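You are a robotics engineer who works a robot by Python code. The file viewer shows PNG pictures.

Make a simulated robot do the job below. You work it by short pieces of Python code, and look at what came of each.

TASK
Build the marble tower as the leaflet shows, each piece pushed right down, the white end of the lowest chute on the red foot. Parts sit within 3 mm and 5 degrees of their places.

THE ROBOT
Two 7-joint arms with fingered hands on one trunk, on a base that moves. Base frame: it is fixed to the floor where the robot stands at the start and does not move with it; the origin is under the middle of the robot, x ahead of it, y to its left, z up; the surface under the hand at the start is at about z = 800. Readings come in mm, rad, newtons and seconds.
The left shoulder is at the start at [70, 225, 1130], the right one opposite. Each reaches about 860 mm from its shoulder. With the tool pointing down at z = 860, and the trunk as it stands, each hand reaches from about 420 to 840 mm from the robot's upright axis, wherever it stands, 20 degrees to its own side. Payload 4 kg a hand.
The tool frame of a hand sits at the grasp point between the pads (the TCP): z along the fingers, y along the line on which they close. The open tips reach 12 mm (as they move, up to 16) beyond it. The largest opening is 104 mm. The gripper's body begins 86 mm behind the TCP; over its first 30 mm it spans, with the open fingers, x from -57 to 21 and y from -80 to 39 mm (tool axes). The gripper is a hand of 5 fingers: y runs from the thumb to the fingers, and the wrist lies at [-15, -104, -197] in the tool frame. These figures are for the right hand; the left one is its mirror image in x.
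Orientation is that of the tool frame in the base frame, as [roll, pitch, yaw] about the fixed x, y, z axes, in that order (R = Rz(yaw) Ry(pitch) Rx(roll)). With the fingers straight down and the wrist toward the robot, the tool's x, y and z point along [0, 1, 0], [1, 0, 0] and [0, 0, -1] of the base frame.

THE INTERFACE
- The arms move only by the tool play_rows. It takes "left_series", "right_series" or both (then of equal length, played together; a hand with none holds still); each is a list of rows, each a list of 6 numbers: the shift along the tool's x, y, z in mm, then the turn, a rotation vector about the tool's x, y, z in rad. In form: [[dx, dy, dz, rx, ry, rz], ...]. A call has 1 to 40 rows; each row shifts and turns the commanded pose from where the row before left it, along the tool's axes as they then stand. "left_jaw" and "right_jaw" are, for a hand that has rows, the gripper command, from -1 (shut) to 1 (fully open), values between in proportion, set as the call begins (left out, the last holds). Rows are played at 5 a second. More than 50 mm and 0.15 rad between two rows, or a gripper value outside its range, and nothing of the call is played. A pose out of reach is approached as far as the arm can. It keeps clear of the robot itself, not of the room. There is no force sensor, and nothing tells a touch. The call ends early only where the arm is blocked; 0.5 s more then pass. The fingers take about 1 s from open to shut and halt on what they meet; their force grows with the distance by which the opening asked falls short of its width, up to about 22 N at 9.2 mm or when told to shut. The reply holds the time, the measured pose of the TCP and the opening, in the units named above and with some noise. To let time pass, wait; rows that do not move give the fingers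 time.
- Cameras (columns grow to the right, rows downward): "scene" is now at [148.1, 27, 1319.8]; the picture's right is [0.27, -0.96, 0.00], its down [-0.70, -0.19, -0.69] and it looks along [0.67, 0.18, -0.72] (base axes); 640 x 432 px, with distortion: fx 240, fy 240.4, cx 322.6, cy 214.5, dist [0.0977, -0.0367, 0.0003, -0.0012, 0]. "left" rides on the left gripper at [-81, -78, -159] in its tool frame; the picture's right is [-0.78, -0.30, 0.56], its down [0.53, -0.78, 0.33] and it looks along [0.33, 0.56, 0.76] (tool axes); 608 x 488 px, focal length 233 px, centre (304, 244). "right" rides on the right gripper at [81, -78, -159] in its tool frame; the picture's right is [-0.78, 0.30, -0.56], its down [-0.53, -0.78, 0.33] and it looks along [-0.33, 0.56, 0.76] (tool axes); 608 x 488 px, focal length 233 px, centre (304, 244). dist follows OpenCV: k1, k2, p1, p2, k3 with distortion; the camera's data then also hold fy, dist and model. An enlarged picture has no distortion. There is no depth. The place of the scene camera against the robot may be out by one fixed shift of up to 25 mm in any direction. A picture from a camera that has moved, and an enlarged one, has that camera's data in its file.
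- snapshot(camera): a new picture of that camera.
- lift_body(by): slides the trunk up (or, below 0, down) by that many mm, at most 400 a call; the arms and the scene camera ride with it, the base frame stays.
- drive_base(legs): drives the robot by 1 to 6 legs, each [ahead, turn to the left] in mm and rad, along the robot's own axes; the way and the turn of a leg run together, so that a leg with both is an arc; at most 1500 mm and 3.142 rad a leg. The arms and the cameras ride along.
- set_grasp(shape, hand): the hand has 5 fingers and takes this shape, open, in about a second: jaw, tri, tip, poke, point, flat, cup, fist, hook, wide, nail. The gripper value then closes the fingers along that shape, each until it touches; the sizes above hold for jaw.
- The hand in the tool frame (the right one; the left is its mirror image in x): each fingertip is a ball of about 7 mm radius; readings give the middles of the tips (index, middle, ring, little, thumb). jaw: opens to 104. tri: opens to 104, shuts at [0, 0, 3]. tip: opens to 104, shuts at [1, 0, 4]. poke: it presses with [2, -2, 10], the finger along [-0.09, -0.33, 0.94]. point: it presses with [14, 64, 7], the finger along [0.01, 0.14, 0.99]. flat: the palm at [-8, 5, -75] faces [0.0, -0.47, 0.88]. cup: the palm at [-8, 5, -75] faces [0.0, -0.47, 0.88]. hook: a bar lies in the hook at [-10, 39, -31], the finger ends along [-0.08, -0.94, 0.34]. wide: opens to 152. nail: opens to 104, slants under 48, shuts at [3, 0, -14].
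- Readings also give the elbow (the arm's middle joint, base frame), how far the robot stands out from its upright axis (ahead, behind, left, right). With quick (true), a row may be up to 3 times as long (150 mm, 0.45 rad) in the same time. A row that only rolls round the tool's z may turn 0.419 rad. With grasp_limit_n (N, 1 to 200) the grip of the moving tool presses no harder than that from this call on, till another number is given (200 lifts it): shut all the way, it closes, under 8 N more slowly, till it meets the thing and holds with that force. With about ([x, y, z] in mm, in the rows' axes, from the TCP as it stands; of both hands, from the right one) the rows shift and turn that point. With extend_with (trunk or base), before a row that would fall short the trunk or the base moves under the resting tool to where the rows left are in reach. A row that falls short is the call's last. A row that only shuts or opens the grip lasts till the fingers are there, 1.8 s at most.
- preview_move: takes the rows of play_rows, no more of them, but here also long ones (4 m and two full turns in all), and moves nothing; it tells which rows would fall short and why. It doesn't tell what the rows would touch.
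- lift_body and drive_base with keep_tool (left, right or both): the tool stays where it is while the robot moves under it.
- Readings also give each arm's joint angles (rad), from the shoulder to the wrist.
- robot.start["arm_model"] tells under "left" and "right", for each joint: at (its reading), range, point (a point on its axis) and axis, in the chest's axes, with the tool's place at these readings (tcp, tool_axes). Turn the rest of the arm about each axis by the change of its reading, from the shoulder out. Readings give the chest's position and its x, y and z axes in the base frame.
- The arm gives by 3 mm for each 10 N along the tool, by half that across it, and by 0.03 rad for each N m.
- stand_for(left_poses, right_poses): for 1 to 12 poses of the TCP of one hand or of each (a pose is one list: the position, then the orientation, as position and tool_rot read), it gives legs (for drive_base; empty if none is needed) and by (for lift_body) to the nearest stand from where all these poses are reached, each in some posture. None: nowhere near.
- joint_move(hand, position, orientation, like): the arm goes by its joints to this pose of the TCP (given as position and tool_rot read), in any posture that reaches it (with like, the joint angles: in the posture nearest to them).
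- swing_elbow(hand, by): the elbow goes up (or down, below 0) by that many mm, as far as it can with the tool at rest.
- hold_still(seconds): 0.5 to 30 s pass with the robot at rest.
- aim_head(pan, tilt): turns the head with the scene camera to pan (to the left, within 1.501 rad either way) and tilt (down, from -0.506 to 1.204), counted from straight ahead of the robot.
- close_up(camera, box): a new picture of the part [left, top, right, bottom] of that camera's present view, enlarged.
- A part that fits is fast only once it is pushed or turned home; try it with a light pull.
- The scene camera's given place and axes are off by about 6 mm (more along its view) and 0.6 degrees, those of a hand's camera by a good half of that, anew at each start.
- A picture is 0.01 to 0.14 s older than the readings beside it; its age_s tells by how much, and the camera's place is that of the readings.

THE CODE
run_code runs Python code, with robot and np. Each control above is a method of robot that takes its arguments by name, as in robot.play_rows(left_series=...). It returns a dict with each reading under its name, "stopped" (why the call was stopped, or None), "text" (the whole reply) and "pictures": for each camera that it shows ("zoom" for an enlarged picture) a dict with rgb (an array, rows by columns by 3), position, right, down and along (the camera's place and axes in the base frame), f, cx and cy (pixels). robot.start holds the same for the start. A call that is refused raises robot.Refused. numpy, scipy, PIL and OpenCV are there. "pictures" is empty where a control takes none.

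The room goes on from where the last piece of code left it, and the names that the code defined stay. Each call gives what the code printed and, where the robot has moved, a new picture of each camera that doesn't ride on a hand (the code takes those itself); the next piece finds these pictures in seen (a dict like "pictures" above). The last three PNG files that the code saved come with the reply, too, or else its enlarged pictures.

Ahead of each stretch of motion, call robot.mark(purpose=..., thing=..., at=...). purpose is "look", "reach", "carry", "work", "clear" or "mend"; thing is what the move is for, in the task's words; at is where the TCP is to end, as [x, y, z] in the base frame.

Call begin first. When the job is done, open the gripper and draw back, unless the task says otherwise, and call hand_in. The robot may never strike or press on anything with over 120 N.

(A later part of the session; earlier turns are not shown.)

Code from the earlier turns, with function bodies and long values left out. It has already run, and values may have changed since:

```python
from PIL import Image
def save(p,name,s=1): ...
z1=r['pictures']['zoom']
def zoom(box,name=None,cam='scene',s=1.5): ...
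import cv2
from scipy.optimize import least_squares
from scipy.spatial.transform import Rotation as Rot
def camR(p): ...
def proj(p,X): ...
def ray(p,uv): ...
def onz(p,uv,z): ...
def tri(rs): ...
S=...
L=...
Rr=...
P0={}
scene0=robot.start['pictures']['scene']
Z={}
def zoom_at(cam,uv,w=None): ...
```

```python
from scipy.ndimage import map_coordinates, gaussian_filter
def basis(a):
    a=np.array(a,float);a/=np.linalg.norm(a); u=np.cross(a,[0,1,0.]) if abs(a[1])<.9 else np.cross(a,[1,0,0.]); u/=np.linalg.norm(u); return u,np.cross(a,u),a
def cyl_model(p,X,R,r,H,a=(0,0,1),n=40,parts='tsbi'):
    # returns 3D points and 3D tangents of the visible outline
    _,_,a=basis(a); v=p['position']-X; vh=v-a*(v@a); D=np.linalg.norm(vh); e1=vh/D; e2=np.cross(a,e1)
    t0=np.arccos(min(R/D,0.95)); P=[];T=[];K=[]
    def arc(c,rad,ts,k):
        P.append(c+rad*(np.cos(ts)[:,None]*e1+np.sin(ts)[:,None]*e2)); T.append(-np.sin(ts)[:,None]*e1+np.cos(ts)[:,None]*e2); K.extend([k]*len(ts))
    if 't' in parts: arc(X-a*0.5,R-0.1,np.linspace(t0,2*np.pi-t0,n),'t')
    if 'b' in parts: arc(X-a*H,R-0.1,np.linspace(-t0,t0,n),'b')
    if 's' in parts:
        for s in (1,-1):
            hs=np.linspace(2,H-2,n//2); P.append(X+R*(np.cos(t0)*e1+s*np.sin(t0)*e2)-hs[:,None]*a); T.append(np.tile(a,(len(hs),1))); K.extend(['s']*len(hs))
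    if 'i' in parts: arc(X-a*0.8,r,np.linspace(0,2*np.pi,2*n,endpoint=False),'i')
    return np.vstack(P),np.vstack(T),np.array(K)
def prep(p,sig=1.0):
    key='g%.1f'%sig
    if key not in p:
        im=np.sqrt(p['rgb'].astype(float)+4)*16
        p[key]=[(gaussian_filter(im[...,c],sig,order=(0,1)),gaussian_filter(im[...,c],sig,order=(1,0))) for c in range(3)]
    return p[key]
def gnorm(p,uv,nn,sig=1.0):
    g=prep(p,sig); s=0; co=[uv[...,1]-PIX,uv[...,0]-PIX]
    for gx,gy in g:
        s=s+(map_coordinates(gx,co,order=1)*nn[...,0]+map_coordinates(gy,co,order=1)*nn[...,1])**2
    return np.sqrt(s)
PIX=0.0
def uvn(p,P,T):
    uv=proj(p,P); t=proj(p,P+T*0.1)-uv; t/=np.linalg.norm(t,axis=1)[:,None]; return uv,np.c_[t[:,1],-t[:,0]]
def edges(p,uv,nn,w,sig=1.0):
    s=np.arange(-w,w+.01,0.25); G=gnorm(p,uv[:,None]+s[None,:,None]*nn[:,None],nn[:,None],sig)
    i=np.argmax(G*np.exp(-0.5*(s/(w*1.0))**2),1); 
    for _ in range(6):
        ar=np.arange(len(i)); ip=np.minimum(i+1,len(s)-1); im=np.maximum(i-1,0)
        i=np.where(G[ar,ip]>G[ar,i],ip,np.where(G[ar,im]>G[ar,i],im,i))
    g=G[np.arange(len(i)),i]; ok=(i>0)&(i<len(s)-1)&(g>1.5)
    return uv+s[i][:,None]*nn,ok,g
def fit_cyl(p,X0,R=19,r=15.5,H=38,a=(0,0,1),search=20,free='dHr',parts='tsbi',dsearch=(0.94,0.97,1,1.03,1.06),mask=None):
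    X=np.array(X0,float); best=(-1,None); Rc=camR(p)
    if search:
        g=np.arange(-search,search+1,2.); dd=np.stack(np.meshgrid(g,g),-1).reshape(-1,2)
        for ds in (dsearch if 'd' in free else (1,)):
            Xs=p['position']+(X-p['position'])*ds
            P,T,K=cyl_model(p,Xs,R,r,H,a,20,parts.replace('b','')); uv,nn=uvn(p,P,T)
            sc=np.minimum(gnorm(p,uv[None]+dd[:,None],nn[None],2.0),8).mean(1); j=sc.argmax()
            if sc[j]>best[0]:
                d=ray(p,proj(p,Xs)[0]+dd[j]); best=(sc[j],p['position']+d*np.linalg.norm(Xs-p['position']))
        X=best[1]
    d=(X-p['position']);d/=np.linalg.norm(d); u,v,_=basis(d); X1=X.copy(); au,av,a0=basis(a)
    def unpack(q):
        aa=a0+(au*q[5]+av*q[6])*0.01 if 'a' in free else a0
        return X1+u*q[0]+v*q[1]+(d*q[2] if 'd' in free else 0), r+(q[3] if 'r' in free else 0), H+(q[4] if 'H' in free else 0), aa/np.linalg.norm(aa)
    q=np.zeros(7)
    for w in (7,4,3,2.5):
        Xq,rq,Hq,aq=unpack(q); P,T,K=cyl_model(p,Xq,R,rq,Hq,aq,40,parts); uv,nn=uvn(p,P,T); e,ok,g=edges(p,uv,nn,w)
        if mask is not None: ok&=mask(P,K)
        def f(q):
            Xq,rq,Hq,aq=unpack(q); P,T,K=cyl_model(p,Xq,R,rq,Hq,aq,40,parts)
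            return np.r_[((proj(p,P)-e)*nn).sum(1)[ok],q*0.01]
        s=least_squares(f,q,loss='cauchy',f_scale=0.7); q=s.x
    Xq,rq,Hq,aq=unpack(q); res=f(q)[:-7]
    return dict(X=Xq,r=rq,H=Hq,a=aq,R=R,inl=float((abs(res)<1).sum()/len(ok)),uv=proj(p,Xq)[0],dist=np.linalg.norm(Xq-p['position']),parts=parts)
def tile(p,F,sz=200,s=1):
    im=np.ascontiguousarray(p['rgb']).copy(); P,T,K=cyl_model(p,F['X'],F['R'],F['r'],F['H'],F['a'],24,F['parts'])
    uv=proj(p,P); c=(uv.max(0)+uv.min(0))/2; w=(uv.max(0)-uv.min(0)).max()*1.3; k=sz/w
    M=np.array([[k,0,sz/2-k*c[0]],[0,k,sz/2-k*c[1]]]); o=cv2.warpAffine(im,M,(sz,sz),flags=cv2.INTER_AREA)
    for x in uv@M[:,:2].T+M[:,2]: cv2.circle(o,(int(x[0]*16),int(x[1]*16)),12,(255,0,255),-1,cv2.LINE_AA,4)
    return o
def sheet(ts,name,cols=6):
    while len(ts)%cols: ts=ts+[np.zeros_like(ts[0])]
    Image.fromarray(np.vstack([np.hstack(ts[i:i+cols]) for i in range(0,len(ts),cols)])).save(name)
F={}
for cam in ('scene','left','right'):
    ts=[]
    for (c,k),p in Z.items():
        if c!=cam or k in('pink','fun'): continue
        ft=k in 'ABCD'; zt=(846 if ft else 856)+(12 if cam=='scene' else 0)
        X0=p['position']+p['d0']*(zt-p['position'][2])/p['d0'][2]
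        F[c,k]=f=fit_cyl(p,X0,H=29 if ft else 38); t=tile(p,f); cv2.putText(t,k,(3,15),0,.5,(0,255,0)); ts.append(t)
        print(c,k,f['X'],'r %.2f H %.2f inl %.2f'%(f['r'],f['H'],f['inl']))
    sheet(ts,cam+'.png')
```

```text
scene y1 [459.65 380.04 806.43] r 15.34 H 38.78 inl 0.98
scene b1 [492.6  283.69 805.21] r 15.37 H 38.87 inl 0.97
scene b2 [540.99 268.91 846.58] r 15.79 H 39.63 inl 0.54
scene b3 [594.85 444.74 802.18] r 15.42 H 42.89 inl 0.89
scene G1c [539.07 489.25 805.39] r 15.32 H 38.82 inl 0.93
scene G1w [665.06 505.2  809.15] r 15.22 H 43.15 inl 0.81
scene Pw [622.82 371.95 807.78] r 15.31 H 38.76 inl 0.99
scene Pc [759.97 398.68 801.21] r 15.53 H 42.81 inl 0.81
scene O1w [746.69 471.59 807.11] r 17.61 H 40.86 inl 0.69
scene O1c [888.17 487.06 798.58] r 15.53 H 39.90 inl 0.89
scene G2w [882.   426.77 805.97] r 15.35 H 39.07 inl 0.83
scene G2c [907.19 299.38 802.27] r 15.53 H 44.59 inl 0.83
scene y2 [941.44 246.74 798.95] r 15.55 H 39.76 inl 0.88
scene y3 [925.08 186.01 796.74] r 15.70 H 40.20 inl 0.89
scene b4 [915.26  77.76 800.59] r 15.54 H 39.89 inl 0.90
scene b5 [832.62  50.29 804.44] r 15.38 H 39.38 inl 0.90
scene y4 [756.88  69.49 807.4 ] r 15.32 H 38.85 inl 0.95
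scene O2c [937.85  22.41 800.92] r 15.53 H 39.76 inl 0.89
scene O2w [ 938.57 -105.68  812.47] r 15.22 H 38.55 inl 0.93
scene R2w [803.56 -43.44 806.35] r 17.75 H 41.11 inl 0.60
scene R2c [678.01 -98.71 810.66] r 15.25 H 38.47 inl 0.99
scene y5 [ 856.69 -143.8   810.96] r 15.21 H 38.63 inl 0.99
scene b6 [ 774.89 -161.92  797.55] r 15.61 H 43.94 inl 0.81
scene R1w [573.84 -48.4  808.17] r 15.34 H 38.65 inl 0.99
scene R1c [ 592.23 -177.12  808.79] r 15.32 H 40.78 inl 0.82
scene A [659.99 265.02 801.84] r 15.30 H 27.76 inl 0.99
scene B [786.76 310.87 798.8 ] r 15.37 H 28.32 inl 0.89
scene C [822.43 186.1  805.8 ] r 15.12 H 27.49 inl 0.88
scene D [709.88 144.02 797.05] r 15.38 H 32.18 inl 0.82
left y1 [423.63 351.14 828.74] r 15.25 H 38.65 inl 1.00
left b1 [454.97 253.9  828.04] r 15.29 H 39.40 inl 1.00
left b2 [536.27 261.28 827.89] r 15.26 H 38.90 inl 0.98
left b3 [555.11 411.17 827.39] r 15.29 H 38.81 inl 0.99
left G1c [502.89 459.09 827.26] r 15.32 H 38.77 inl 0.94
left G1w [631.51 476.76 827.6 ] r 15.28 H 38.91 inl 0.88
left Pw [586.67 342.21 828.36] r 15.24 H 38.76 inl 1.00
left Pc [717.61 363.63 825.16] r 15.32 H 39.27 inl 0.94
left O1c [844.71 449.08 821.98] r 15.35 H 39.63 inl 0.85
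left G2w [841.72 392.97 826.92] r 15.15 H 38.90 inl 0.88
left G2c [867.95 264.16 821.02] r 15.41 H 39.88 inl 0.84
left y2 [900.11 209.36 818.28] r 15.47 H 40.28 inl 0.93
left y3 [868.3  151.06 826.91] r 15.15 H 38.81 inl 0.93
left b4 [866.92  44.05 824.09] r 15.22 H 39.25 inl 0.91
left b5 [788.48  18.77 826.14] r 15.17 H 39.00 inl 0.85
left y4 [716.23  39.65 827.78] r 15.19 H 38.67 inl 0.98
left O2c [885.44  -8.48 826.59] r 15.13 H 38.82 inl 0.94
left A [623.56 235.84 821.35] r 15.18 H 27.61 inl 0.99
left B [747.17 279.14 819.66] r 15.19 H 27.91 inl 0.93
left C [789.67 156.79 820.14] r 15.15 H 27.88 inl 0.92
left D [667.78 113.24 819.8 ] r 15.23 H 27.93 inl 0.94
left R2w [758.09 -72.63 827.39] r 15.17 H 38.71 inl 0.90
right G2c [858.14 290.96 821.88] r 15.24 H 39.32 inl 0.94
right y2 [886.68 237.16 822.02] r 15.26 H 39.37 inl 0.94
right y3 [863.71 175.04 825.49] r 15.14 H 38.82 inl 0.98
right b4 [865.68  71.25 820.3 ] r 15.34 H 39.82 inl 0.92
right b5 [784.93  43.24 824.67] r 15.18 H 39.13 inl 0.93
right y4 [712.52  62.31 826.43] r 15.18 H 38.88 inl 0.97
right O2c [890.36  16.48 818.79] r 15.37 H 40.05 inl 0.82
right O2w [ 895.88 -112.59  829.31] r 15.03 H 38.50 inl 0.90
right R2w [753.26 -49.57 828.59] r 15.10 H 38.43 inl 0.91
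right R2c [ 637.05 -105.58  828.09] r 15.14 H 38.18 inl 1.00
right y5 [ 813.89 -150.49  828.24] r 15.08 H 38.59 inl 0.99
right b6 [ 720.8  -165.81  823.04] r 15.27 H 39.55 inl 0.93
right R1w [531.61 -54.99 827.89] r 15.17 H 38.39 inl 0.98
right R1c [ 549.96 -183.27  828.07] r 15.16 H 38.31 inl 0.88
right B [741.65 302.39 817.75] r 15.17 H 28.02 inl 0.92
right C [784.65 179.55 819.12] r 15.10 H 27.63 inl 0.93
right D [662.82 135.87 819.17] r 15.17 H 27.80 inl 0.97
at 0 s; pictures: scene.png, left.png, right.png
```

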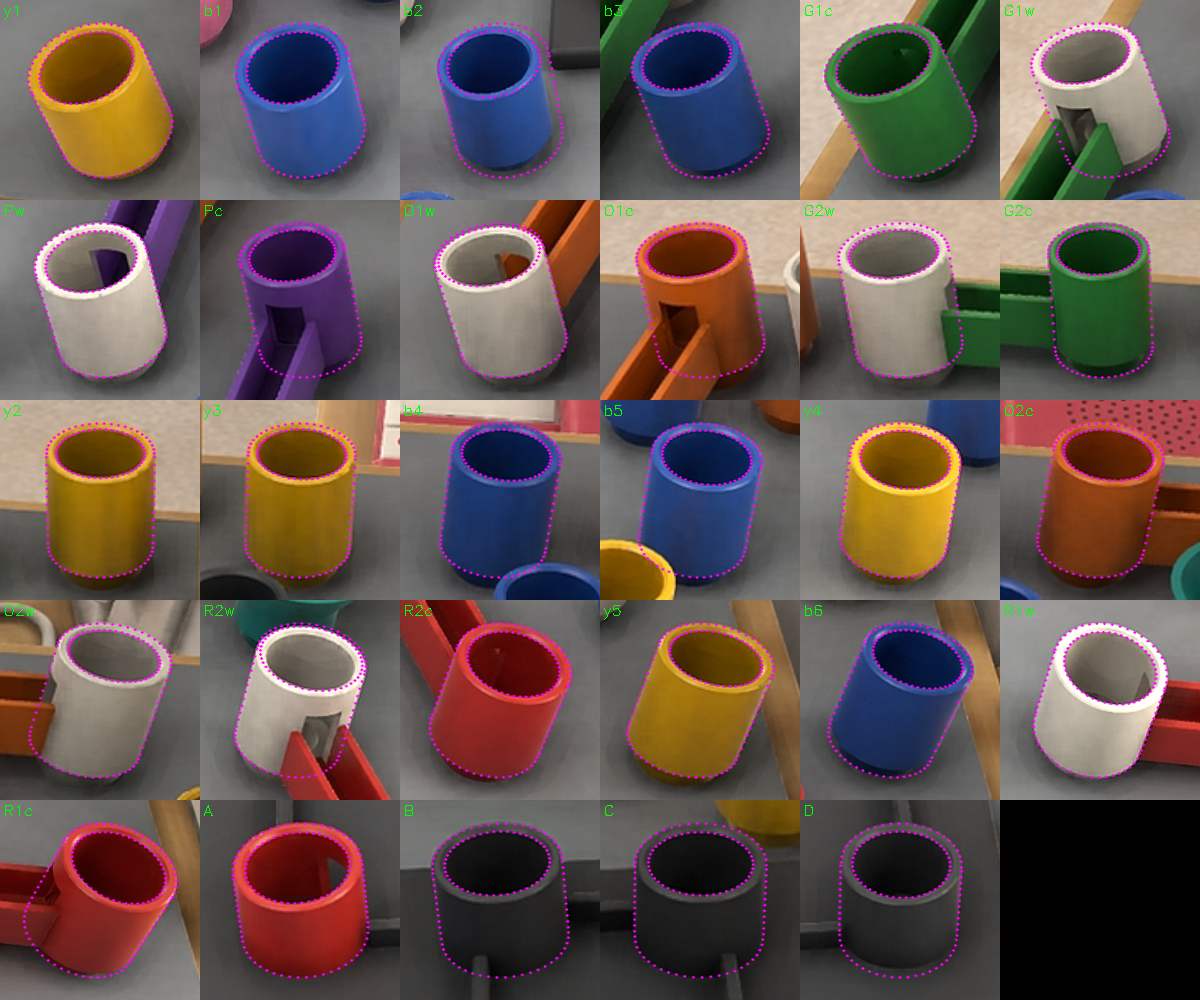

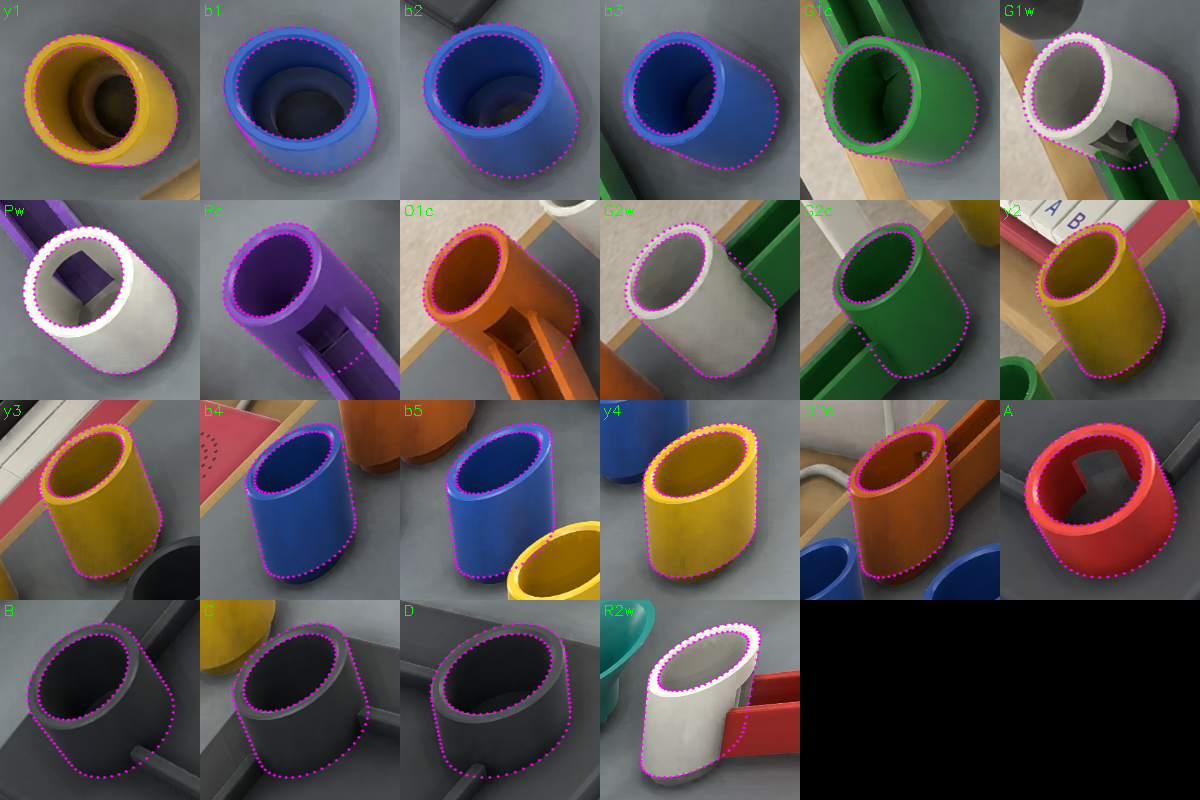

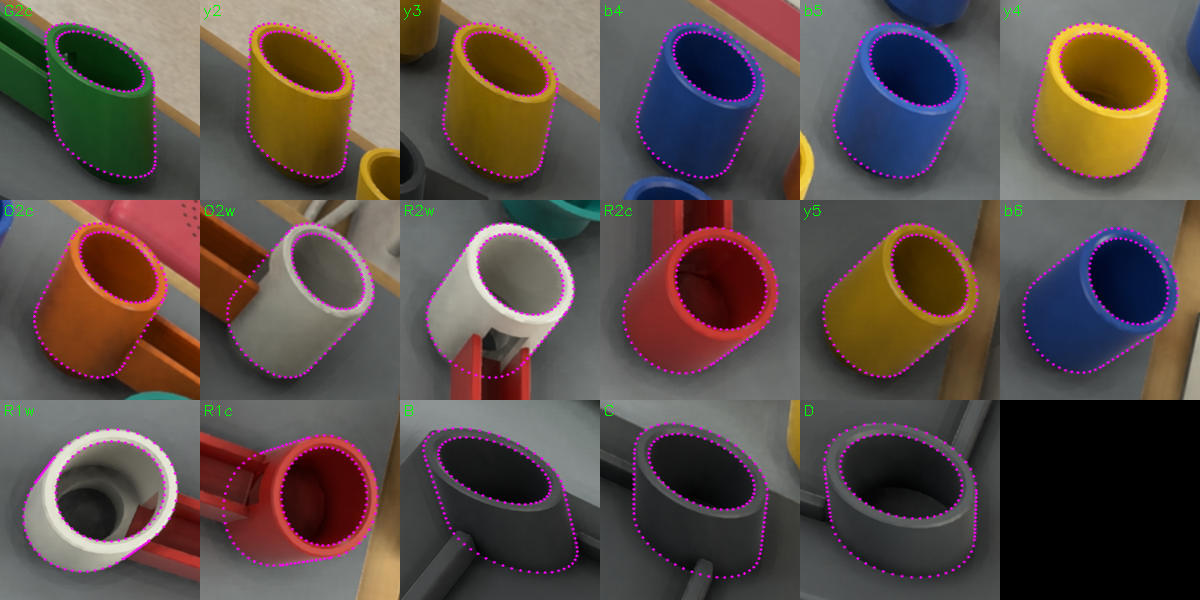

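```python
RT,RI,HT=17.5,14.05,35.7
for (c,k),p in Z.items():
    if k in('pink','fun'): continue
    ft=k in 'ABCD'; zt=(847.5 if ft else 856)+(-8 if c=='scene' else 0)
    X0=p['position']+p['d0']*(zt-p['position'][2])/p['d0'][2]
    F[c,k]=f=fit_cyl(p,X0,R=RT,r=RI,H=25.5 if ft else HT,free='d',dsearch=(0.985,1,1.015),search=14)
print([(k,round(f['inl'],2)) for k,f in F.items() if f['inl']<0.8])
names=[k for k in S if k not in('pink','fun')]
cams=['scene','left','right']
def corr(p,dq):
    # dq: rotation vector (cam axes) and shift (cam axes)
    Rc=camR(p); R2=Rc@Rot.from_rotvec(dq[:3]).as_matrix()
    q=dict(p); q['right'],q['down'],q['along']=R2.T; q['position']=p['position']+Rc@dq[3:6]; return q
def ba(q,verbose=False):
    dc=dict(zip(cams,q[:18].reshape(3,6))); zt,zf,sc=q[18:21]; XY=dict(zip(names,q[21:].reshape(-1,2))); res=[]
    for (c,k),f in F.items():
        if f['inl']<0.75: continue
        p=corr(Z[c,k],dc[c]); X=np.r_[XY[k],zf if k in 'ABCD' else zt]
        e=(proj(p,X)[0]-f['uv'])/0.5; ed=(np.linalg.norm(X-p['position'])-f['dist']*sc)/(0.008*f['dist'])
        res+=list(e)+[ed]
        if verbose: print(c,k,e*0.5,'%.2f'%ed)
    for c in cams:
        res+=list(dc[c][:3]/(0.006 if c=='scene' else 0.0035))+list(dc[c][3:]/(13 if c=='scene' else 2.2))
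    return np.array(res)
q0=np.r_[np.zeros(18),856,847,1,np.array([F['scene',k]['X'][:2] for k in names]).ravel()]
s=least_squares(ba,q0,loss='soft_l1',x_scale='jac'); q=s.x
r_=ba(q); print(np.sqrt((r_**2).mean()))
DC=dict(zip(cams,q[:18].reshape(3,6)))
for c in cams: print(c,np.degrees(DC[c][:3]),DC[c][3:],camR(Z[c,'B'])@DC[c][3:])
print(q[18:20],'%.4f'%q[20]); XY=dict(zip(names,q[21:].reshape(-1,2)))
for k in names: print(k,XY[k])
for a,b in ['AB','BC','CD','DA','AC','BD']+[(n+'w',n+'c') for n in ['R1','R2','O1','O2','G1','G2','P']]:
    d=XY[b]-XY[a]; print(a,b,'%.2f %.2f'%(np.linalg.norm(d),np.degrees(np.arctan2(d[1],d[0]))))
```

```text
[(('left', 'y1'), 0.42), (('left', 'G2c'), 0.77), (('right', 'O2c'), 0.74)]
0.29242998501380346
scene [-0.31 -0.03  0.26] [  4.92   3.85 -17.88] [-13.29  -8.76  10.27]
left [ 0.06 -0.08 -0.23] [ 0.52 -0.23  0.63] [ 0.37 -0.32 -0.7 ]
right [ 0.04 -0.1   0.21] [-0.14 -0.36 -0.67] [-0.13  0.53  0.55]
[855.25 848.32] 1.0027
y1 [420.38 344.13]
b1 [449.57 254.41]
b2 [524.71 261.47]
b3 [541.4  399.75]
G1c [493.02 443.63]
G1w [611.94 460.59]
Pw [571.33 336.46]
Pc [689.92 355.92]
O1w [682.79 425.86]
O1c [802.78 433.35]
G2w [806.29 383.87]
G2c [823.59 265.01]
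y2 [849.59 215.67]
y3 [831.91 160.45]
b4 [827.53  63.1 ]
b5 [757.65  38.54]
y4 [692.27  56.67]
O2c [848.16  13.04]
O2w [ 864.34 -105.97]
R2w [731.19 -47.04]
R2c [622.66 -98.76]
y5 [ 786.77 -140.73]
b6 [ 696.58 -152.98]
R1w [524.89 -51.62]
R1c [ 541.64 -170.56]
A [606.28 238.06]
B [719.4  278.47]
C [759.78 165.37]
D [646.65 124.99]
A B 120.12 19.66
B C 120.09 -70.35
C D 120.12 -160.36
D A 120.06 109.65
A C 169.84 -25.34
B D 169.84 -115.36
R1w R1c 120.12 -81.98
R2w R2c 120.22 -154.52
O1w O1c 120.23 3.57
O2w O2c 120.11 97.74
G1w G1c 120.13 -171.89
G2w G2c 120.11 -81.72
Pw Pc 120.18 9.32
at 0 s; pictures: none, as the robot has not moved
```

```python
def show(p,name,curves=(),s=1.5,crop=None,pts=()):
    im=np.ascontiguousarray(p['rgb']).copy(); o=np.zeros(2)
    if crop is not None: l,t,r,b=crop; im=im[t:b,l:r]; o=np.array([l,t])
    im=cv2.resize(im,None,fx=s,fy=s,interpolation=cv2.INTER_CUBIC)
    for C in curves:
        for x in (proj(p,C)-o+0.5)*s-0.5:
            if abs(x).max()<1e4: cv2.circle(im,(int(x[0]*16),int(x[1]*16)),14,(255,0,255),-1,cv2.LINE_AA,4)
    Image.fromarray(im).save(name)
def circ(X,R,n=36):
    t=np.linspace(0,2*np.pi,n,endpoint=False); return np.array(X)+R*np.c_[np.cos(t),np.sin(t),0*t]
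ZT=855.25;ZF=848.3
p=corr(Z['scene','G2c'],DC['scene'])
show(p,'a.png',[circ([*XY[k],ZT-36],17.5) for k in('y2','y3','G2c')]+[circ([*XY[k],ZT-46],13.7) for k in('y2','y3','G2c')],s=2)
p=corr(Z['left','R2w'],DC['left']); show(p,'b.png',[circ([*XY['R2w'],ZT-46],13.7)],s=2)
p=corr(Z['scene','fun'],DC['scene']); show(p,'c.png',s=2)
```

```text
at 0 s; pictures: a.png, b.png, c.png
```

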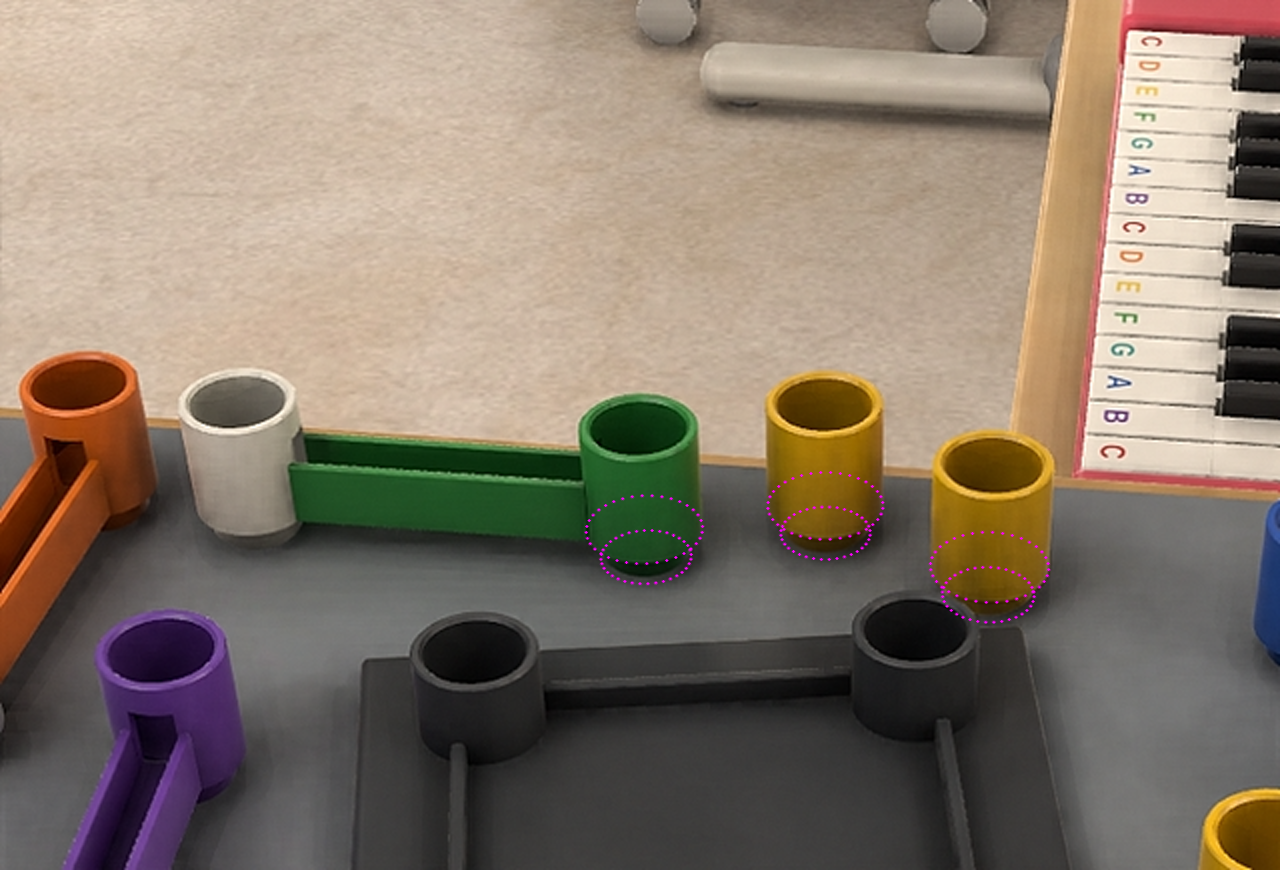

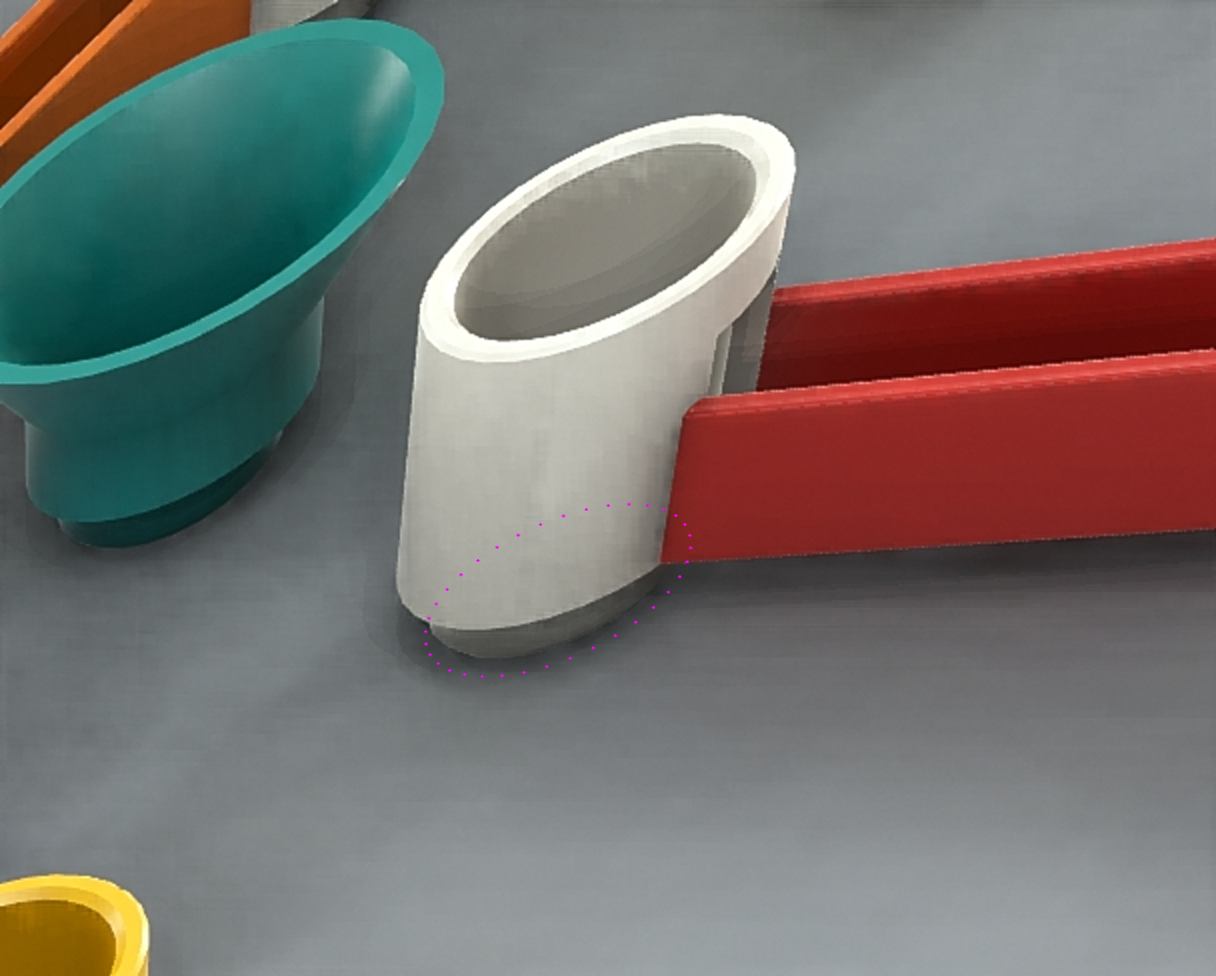

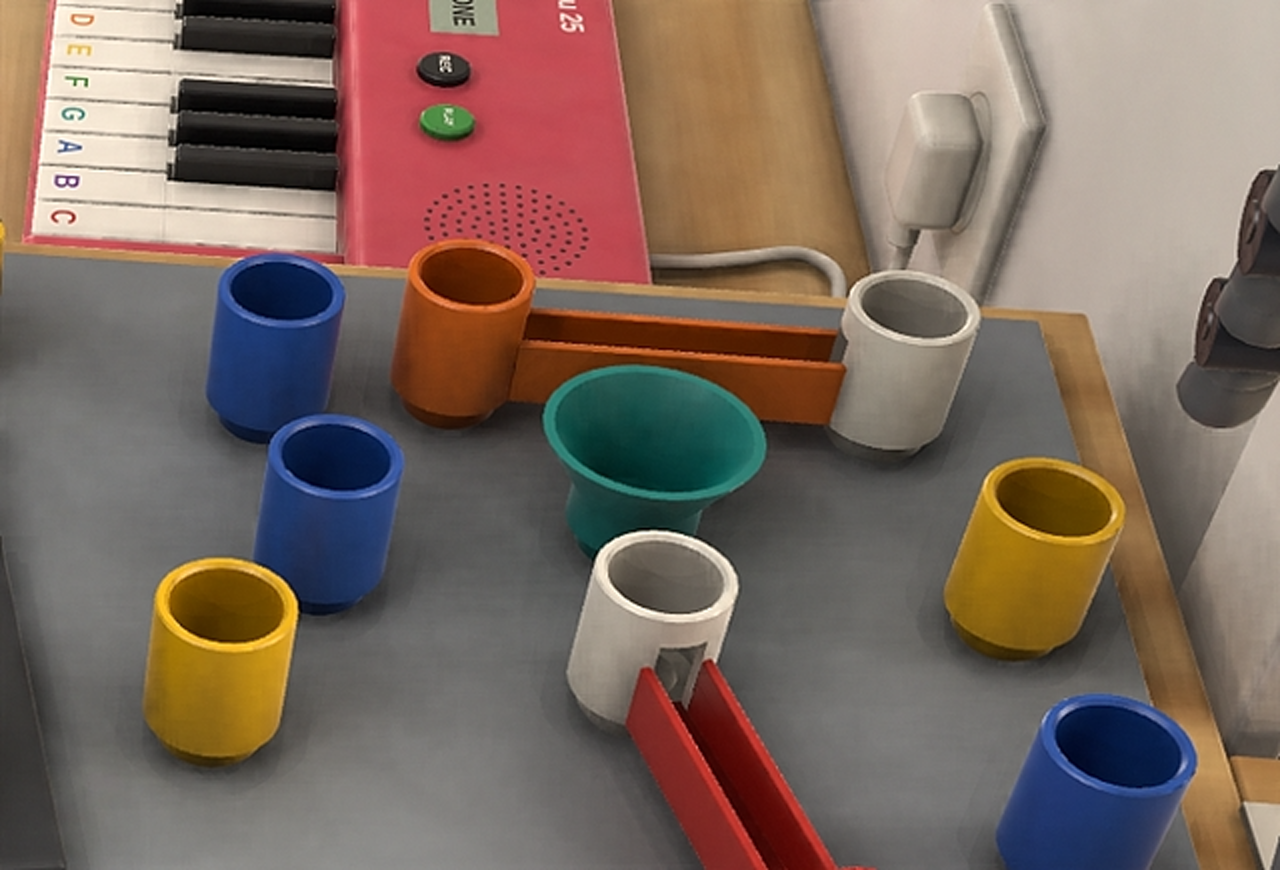

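```python
def onplane(p,uv,X0,n):
    d=ray(p,uv); return p['position']+d*((np.array(X0)-p['position'])@n)/(d@n)
def chframe(n):
    w=np.r_[XY[n+'w'],ZT];c=np.r_[XY[n+'c'],ZT];e=(c-w)/np.linalg.norm(c-w); return w,e,np.cross([0,0,1],e)
p=corr(Z['left','R2w'],DC['left']); w,e,nn=chframe('R2')
for hw in (9,10,11):
    o=[]
    for uv,sg in (((690,408),-1),((1216,368),-1),((663,563),-1),((1216,529),-1),((778,289),1),((1216,238),1)):
        X=onplane(p,np.array(uv)/2,w+sg*hw*nn,nn)-w; o.append((round(X@e,1),round(X[2],1)))
    print(hw,np.array(o).tolist())
p=corr(Z['scene','G2c'],DC['scene']); w,e,nn=chframe('G2')
for hw in (9,10,11):
    o=[]
    for uv,sg in (((292,468),-1),((582,486),-1),((295,523),-1),((586,540),-1),((305,433),1),((580,450),1)):
        X=onplane(p,np.array(uv)/2,w+sg*hw*nn,nn)-w; o.append((round(X@e,1),round(X[2],1)))
    print(hw,np.array(o).tolist())
# funnel
ps=corr(Z['scene','fun'],DC['scene']); pr=corr(Z['right','fun'],DC['right'])
show(pr,'a.png',s=1.5); pl=corr(zoom_at('left',np.array([580,420])/1.5),DC['left']); show(pl,'b.png',s=1.5); pk=corr(Z['scene','pink'],DC['scene']); show(pk,'c.png',s=1.5); pl_pink=pl
sc=corr(scene0,DC['scene']); hr=corr(h_right,DC['right']); hl=corr(h_left,DC['left'])
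print('table corners',[onz(sc,uv,810) for uv in ((177,259),(473,289),(422,162),(241,153),(640,309))])
print('leaflet bl',onz(sc,(466,259),810),onz(hr,np.array((437,487))/1.5,810),onz(sc,(640,276),810))
print('base front',[onz(sc,uv,zz) for uv,zz in (((318,401),300),((318,401),200))],[onz(hr,np.array((130,605))/1.5,zz) for zz in (200,300)])
```

```text
9 [[16.0, -15.4], [66.0, -16.3], [15.8, -35.4], [70.5, -35.5], [15.8, -16.0], [57.2, -15.8]]
10 [[16.4, -14.6], [66.3, -15.5], [16.2, -34.6], [70.8, -34.7], [15.4, -16.8], [56.9, -16.6]]
11 [[16.8, -13.8], [66.6, -14.7], [16.6, -33.7], [71.1, -33.8], [15.0, -17.6], [56.6, -17.4]]
9 [[16.8, -16.7], [104.3, -16.1], [15.0, -36.4], [104.2, -35.2], [16.3, -16.4], [100.4, -15.9]]
10 [[17.2, -16.0], [104.5, -15.4], [15.3, -35.7], [104.4, -34.5], [16.0, -17.0], [100.2, -16.6]]
11 [[17.5, -15.3], [104.7, -14.7], [15.7, -34.9], [104.7, -33.8], [15.6, -17.7], [100.0, -17.2]]
table corners [array([369.2 , 456.84, 810.  ]), array([ 474.89, -236.74,  810.  ]), array([ 957.95, -133.64,  810.  ]), array([841.  , 538.01, 810.  ]), array([ 519.9 , -559.99,  810.  ])]
leaflet bl [ 554.83 -232.85  810.  ] [ 552.47 -232.5   810.  ] [ 611.   -602.03  810.  ]
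base front [array([247.49,  67.81, 300.  ]), array([258.43,  72.62, 200.  ])] [array([270.73,  -9.48, 200.  ]), array([287.46, -11.6 , 300.  ])]
at 0 s; pictures: a.png, b.png, c.png
```

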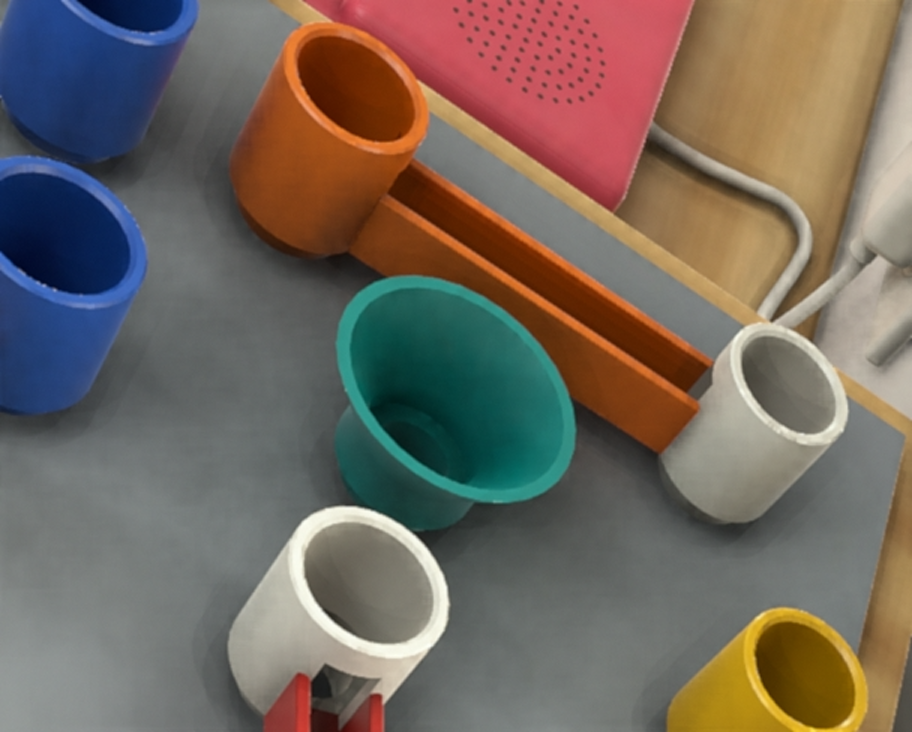

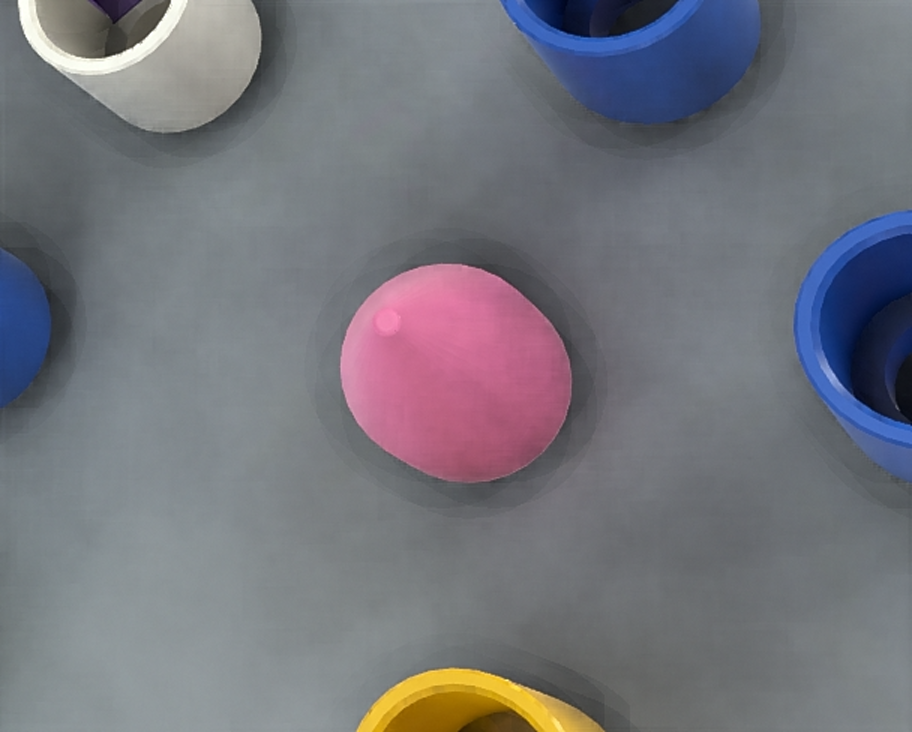

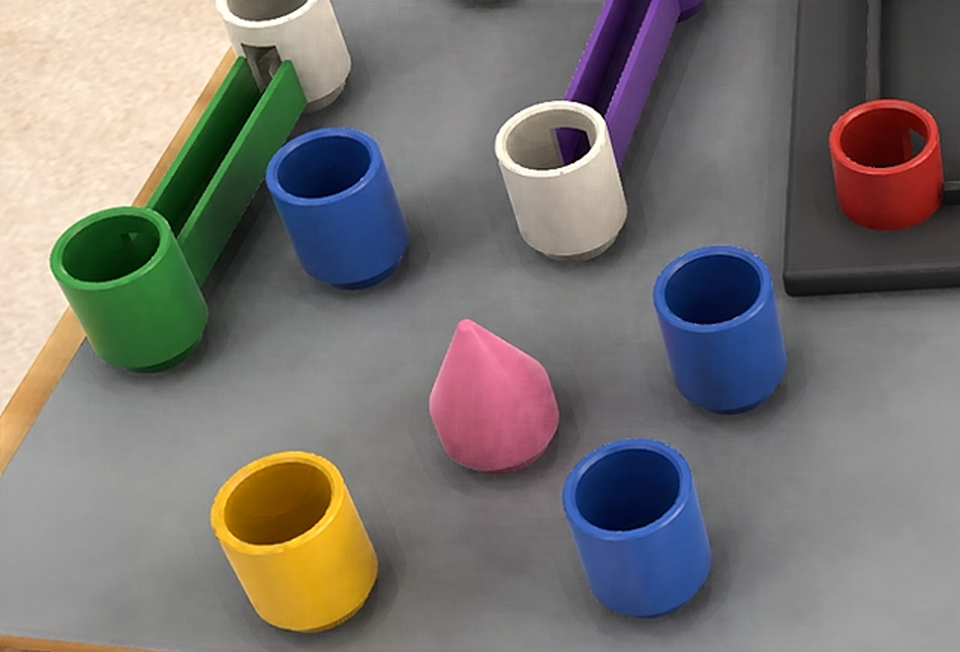

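```python
za=corr(zoom([380,0,640,300]),DC['scene']); print(za['rgb'].shape); save(za,'a.png',2)
zb=corr(zoom([270,60,530,380],cam='right'),DC['right']); print(zb['rgb'].shape); save(zb,'b.png',2)
```

```text
(435, 640, 3)
(488, 608, 3)
at 0 s; pictures: a.png, b.png
```

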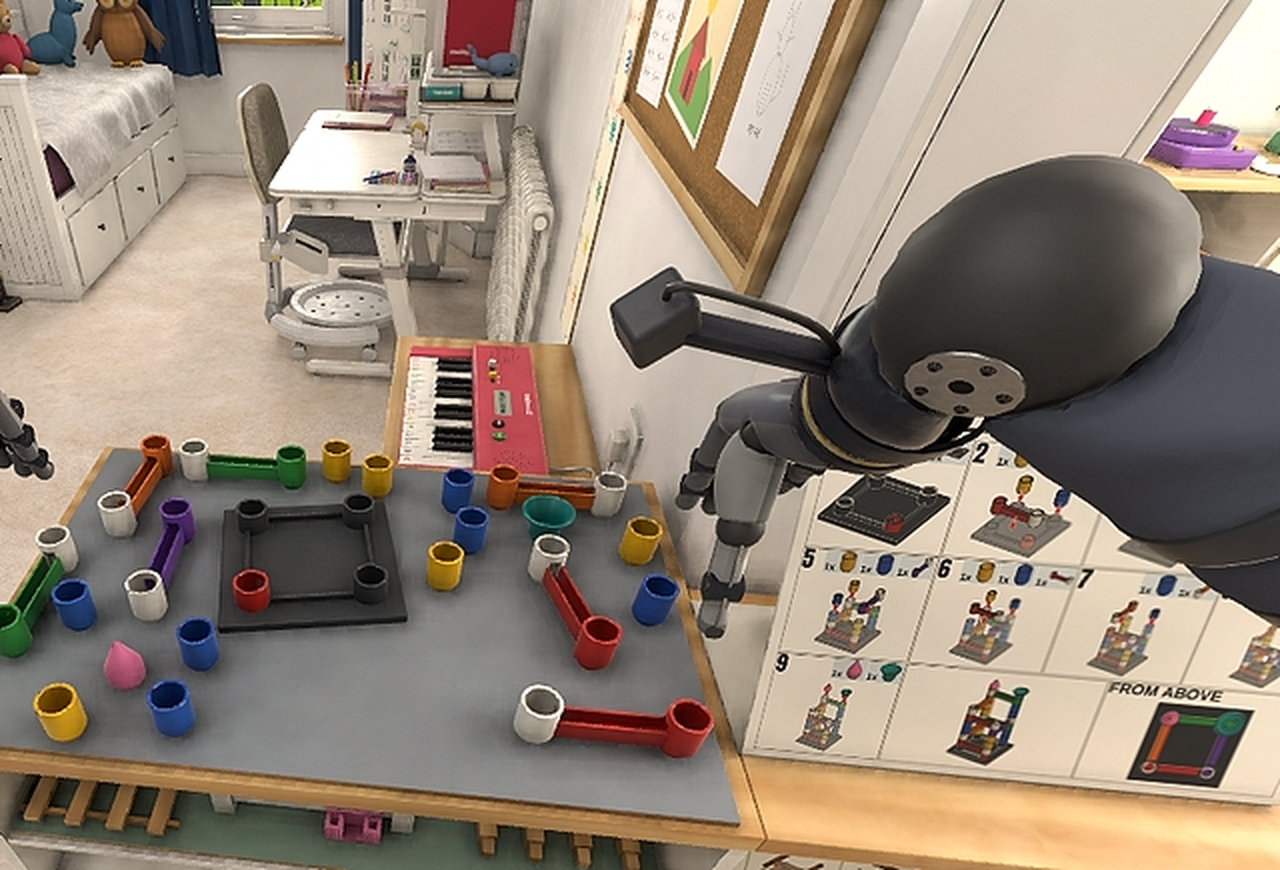

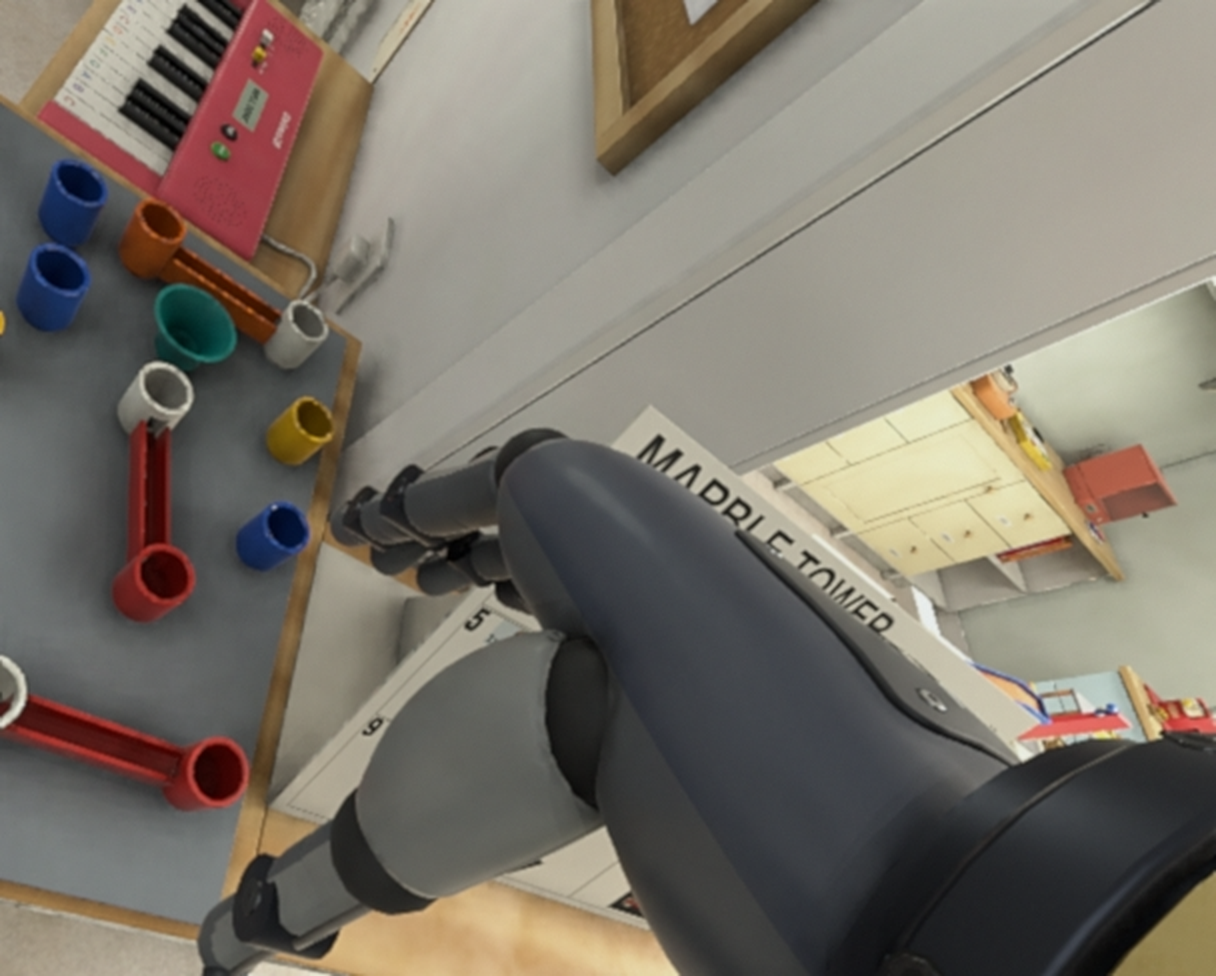

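```python
def T2(a,b): return tri([(za['position'],ray(za,np.array(a)/2)),(zb['position'],ray(zb,np.array(b)/2))])
for n,a,b in [('cork wall corner',(759,298),(614,174)),('cork front corner',(742,290),(598,158)),('table far right',(654,482),(361,342)),('leaf bl',(743,753),(272,806)),('5',(808,560),(477,621)),('9',(783,663),(374,727)),('plug top',(635,406),(390,218)),('kb table',(572,345),(372,85)),('tbl seam',(763,843),(236,945))]:
    print(n,*T2(a,b))
bl=T2((743,753),(272,806))[0]; p5=T2((808,560),(477,621))[0]; br=onz(za,np.array((1270,805))/2,bl[2]); n_leaf=np.cross(br-bl,p5-bl); n_leaf/=np.linalg.norm(n_leaf); print('br',br,n_leaf)
print('top left',onplane(zb,np.array((651,405))/2,bl,n_leaf),'top right',onplane(zb,np.array((1040,718))/2,bl,n_leaf))
# vertical lines: horizontal bearing from two cameras
def vline(a,b):
    rs=[]
    for p,uv in ((za,a),(zb,b)):
        d=ray(p,np.array(uv)/2); d[2]=0; d/=np.linalg.norm(d); rs.append((p['position']*[1,1,0],d))
    return tri(rs)[0]
print('dark line',vline((950,100),(900,170)),'frame edge',vline((1190,85),(1000,368)),'casing',vline((870,90),(700,172)))
print('side shelf back',onz(za,np.array((700,592))/2,810),onz(za,np.array((775,598))/2,810))
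```

```text
cork wall corner [ 929.21 -195.27 1042.9 ] [0.02194618027522921, 0.021946180275228842]
cork front corner [ 942.92 -182.72 1040.89] [3.3119642863427847, 3.311964286342891]
table far right [ 948.66 -168.54  806.62] [1.3540862480126952, 1.354086248012672]
leaf bl [ 552.63 -230.46  807.39] [0.1730198510901646, 0.1730198510901602]
5 [ 639.18 -230.95  956.18] [0.6054315112055, 0.6054315112054983]
9 [ 596.11 -237.86  880.58] [0.1418284538603337, 0.14182845386021992]
plug top [1046.75 -132.48  853.52] [2.7251894198688693, 2.7251894198689155]
kb table [1489.75  -66.21  725.64] [0.1254730141612591, 0.1254730141610664]
tbl seam [ 478.53 -244.26  791.83] [0.9412717070942322, 0.9412717070942744]
br [ 611.16 -638.15  807.39] [-0.86 -0.12  0.5 ]
top left [ 700.64 -207.84 1067.65] top right [ 760.53 -618.34 1069.28]
dark line [ 763.49 -211.43    0.  ] frame edge [ 788.48 -344.01    0.  ] casing [ 775.59 -167.56    0.  ]
side shelf back [ 751.06 -208.75  810.  ] [ 761.83 -283.58  810.  ]
at 0 s; pictures: none, as the robot has not moved
```

```python
AM=robot.start['arm_model']
def rodr(a,t):
    K=np.array([[0,-a[2],a[1]],[a[2],0,-a[0]],[-a[1],a[0],0]]); return np.eye(3)+np.sin(t)*K+(1-np.cos(t))*K@K
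ARM={h:dict(at=np.array(m['at']),rng=np.array(m['range']),pt=np.array(m['point']),ax=np.array(m['axis'])/np.linalg.norm(m['axis'],axis=1)[:,None],tcp=np.array(m['tcp']),R=np.array(m['tool_axes']).T) for h,m in AM.items()}
def fk(h,q):
    m=ARM[h]; R=np.eye(3); t=np.zeros(3); P=[];A=[]
    for i in range(7):
        P.append(R@m['pt'][i]+t); A.append(R@m['ax'][i])
        Ri=rodr(m['ax'][i],q[i]-m['at'][i]); ti=m['pt'][i]-Ri@m['pt'][i]; t=R@ti+t; R=R@Ri
    return R@m['tcp']+t,R@m['R'],np.array(P),np.array(A)
def Rpsi(psi):
    c,s=np.cos(np.radians(psi)),np.sin(np.radians(psi)); return np.array([[-s,c,0],[c,s,0],[0,0,-1.]]).T
def Rz(a): return rodr(np.array([0,0,1.]),a)
def ik(h,X,R,q0,stand,it=40,center=0.0):
    Rb=Rz(stand[2]); Xc=Rb.T@(np.array(X)-[stand[0],stand[1],stand[3]]); Rc=Rb.T@R; q=np.array(q0,float); rg=ARM[h]['rng']; mid=rg.mean(1); hw=(rg[:,1]-rg[:,0])/2
    for i in range(it):
        x,Rq,P,A=fk(h,q); e=np.r_[(Xc-x)/300,Rot.from_matrix(Rc@Rq.T).as_rotvec()]
        J=np.vstack([np.cross(A,x-P).T/300,A.T]); Jp=J.T@np.linalg.inv(J@J.T+1e-4*np.eye(6))
        u=(q-mid)/hw; g=-(u**7)*0.15-center*u
        dq=Jp@e+((np.eye(7)-Jp@J)@g if i<it-6 else 0); dq*=min(1,0.3/(abs(dq).max()+1e-9)); q=np.clip(q+dq,rg[:,0]+0.02,rg[:,1]-0.02)
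    x,Rq,P,A=fk(h,q); err=np.linalg.norm(Xc-x)+300*np.linalg.norm(Rot.from_matrix(Rc@Rq.T).as_rotvec())
    return q,err,(Rb@P.T).T+[stand[0],stand[1],stand[3]]
Q0={h:ARM[h]['at'].copy() for h in ARM}
def yawrange(h,X,stand):
    q,e,P=ik(h,X,Rpsi(0),Q0[h],stand,60); out=[]
    res={0:e}
    for sg in (1,-1):
        qq=q.copy()
        for psi in range(15*sg,226*sg,15*sg):
            qq,e,P=ik(h,X,Rpsi(psi),qq,stand,20); res[psi]=e
    return ''.join(('|' if p%90==0 else '')+('#' if res[p]<1.5 else '.') for p in sorted(res))
XY['pink']=tri([(pl_pink['position'],ray(pl_pink,np.array([388,321])/1.5)),(pk['position'],ray(pk,np.array([465,324])/1.5))])[0]; print('pink tip',XY['pink']); pink_tip=XY['pink']; XY['pink']=pink_tip[:2]
mid=lambda a,b:(XY[a]+XY[b])/2
for stand in [(100,15,0.15,1130),(100,15,0.15,1200),(100,15,0.3,1200)]:
    print(stand)
    for n,x,z in [('AB',mid('A','B'),865),('BC',mid('B','C'),900),('CD',mid('C','D'),935),('DA',mid('D','A'),970),('O2',mid('O2w','O2c'),833),('O1',mid('O1w','O1c'),833),('G2',mid('G2w','G2c'),833),('R2',mid('R2w','R2c'),833),('y5',XY['y5'],845),('y2',XY['y2'],845),('b1',XY['b1'],845)]:
        print('%3s'%n,'L',yawrange('left',[*x,z],stand),'  R',yawrange('right',[*x,z],stand))
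```

```text
pink tip [484.79 318.81 864.83]
(100, 15, 0.15, 1130)
 AB L ...|..####|######|######|####..|....   R ...|......|.....#|#####.|......|....
 BC L ...|......|######|######|##....|....   R ...|......|.....#|####..|......|....
 CD L ...|....##|######|######|##....|....   R ...|......|..####|#####.|......|....
 DA L ...|.#####|######|######|###...|....   R ...|......|..####|#####.|......|....
 O2 L ...|......|......|......|......|....   R ...|......|..####|###...|......|....
 O1 L ...|......|..####|######|##....|....   R ...|......|......|......|......|....
 G2 L ...|......|....##|#####.|......|....   R ...|......|......|......|......|....
 R2 L ...|.....#|######|###...|......|....   R ###|######|######|####..|......|...#
 y5 L ...|......|......|......|......|....   R ...|.....#|######|###...|......|....
 y2 L ...|......|....##|###...|......|....   R ...|......|......|......|......|....
 b1 L ###|######|#####.|....##|......|....   R ###|#.....|......|######|#.....|....
(100, 15, 0.15, 1200)
 AB L ...|..####|######|#####.|..###.|....   R ...|......|.....#|#####.|......|....
 BC L ...|......|######|######|##....|....   R ...|......|.....#|####..|......|....
 CD L ...|....##|######|######|##....|....   R ...|......|..####|#####.|......|....
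 DA L .##|######|######|######|###...|....   R ...|......|..####|#####.|......|....
 O2 L ...|......|......|......|......|....   R ...|......|...###|##....|......|....
 O1 L ...|......|...###|######|#.....|....   R ...|......|......|......|......|....
 G2 L ...|......|....##|#####.|......|....   R ...|......|......|......|......|....
 R2 L ...|......|######|###...|......|....   R ###|######|######|####..|......|....
 y5 L ...|......|......|......|......|....   R ...|.....#|######|###...|......|....
 y2 L ...|......|.....#|###...|......|....   R ...|......|......|......|......|....
 b1 L ###|######|######|######|#.....|....   R ###|#.....|......|######|#.....|....
(100, 15, 0.3, 1200)
 AB L ...|.....#|######|######|......|....   R ...|......|...###|#####.|......|....
 BC L ...|......|.#####|######|......|....   R ...|......|...###|#####.|......|....
 CD L ...|......|######|######|#.....|....   R ...|......|######|#####.|......|....
 DA L ...|..####|######|######|####..|....   R ###|##...#|######|######|......|....
 O2 L ...|......|......|......|......|....   R ...|......|..####|###...|......|....
 O1 L ...|......|....##|######|......|....   R ...|......|......|......|......|....
 G2 L ...|......|......|###...|......|....   R ...|......|......|......|......|....
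 R2 L ...|......|..####|#.....|......|....   R ###|######|######|####..|......|..##
 y5 L ...|......|......|......|......|....   R ...|....##|######|###...|......|....
 y2 L ...|......|......|......|......|....   R ...|......|......|......|......|....
 b1 L ###|######|######|######|#.....|....   R ###|###...|....##|######|#.....|....
at 0 s; pictures: none, as the robot has not moved
```

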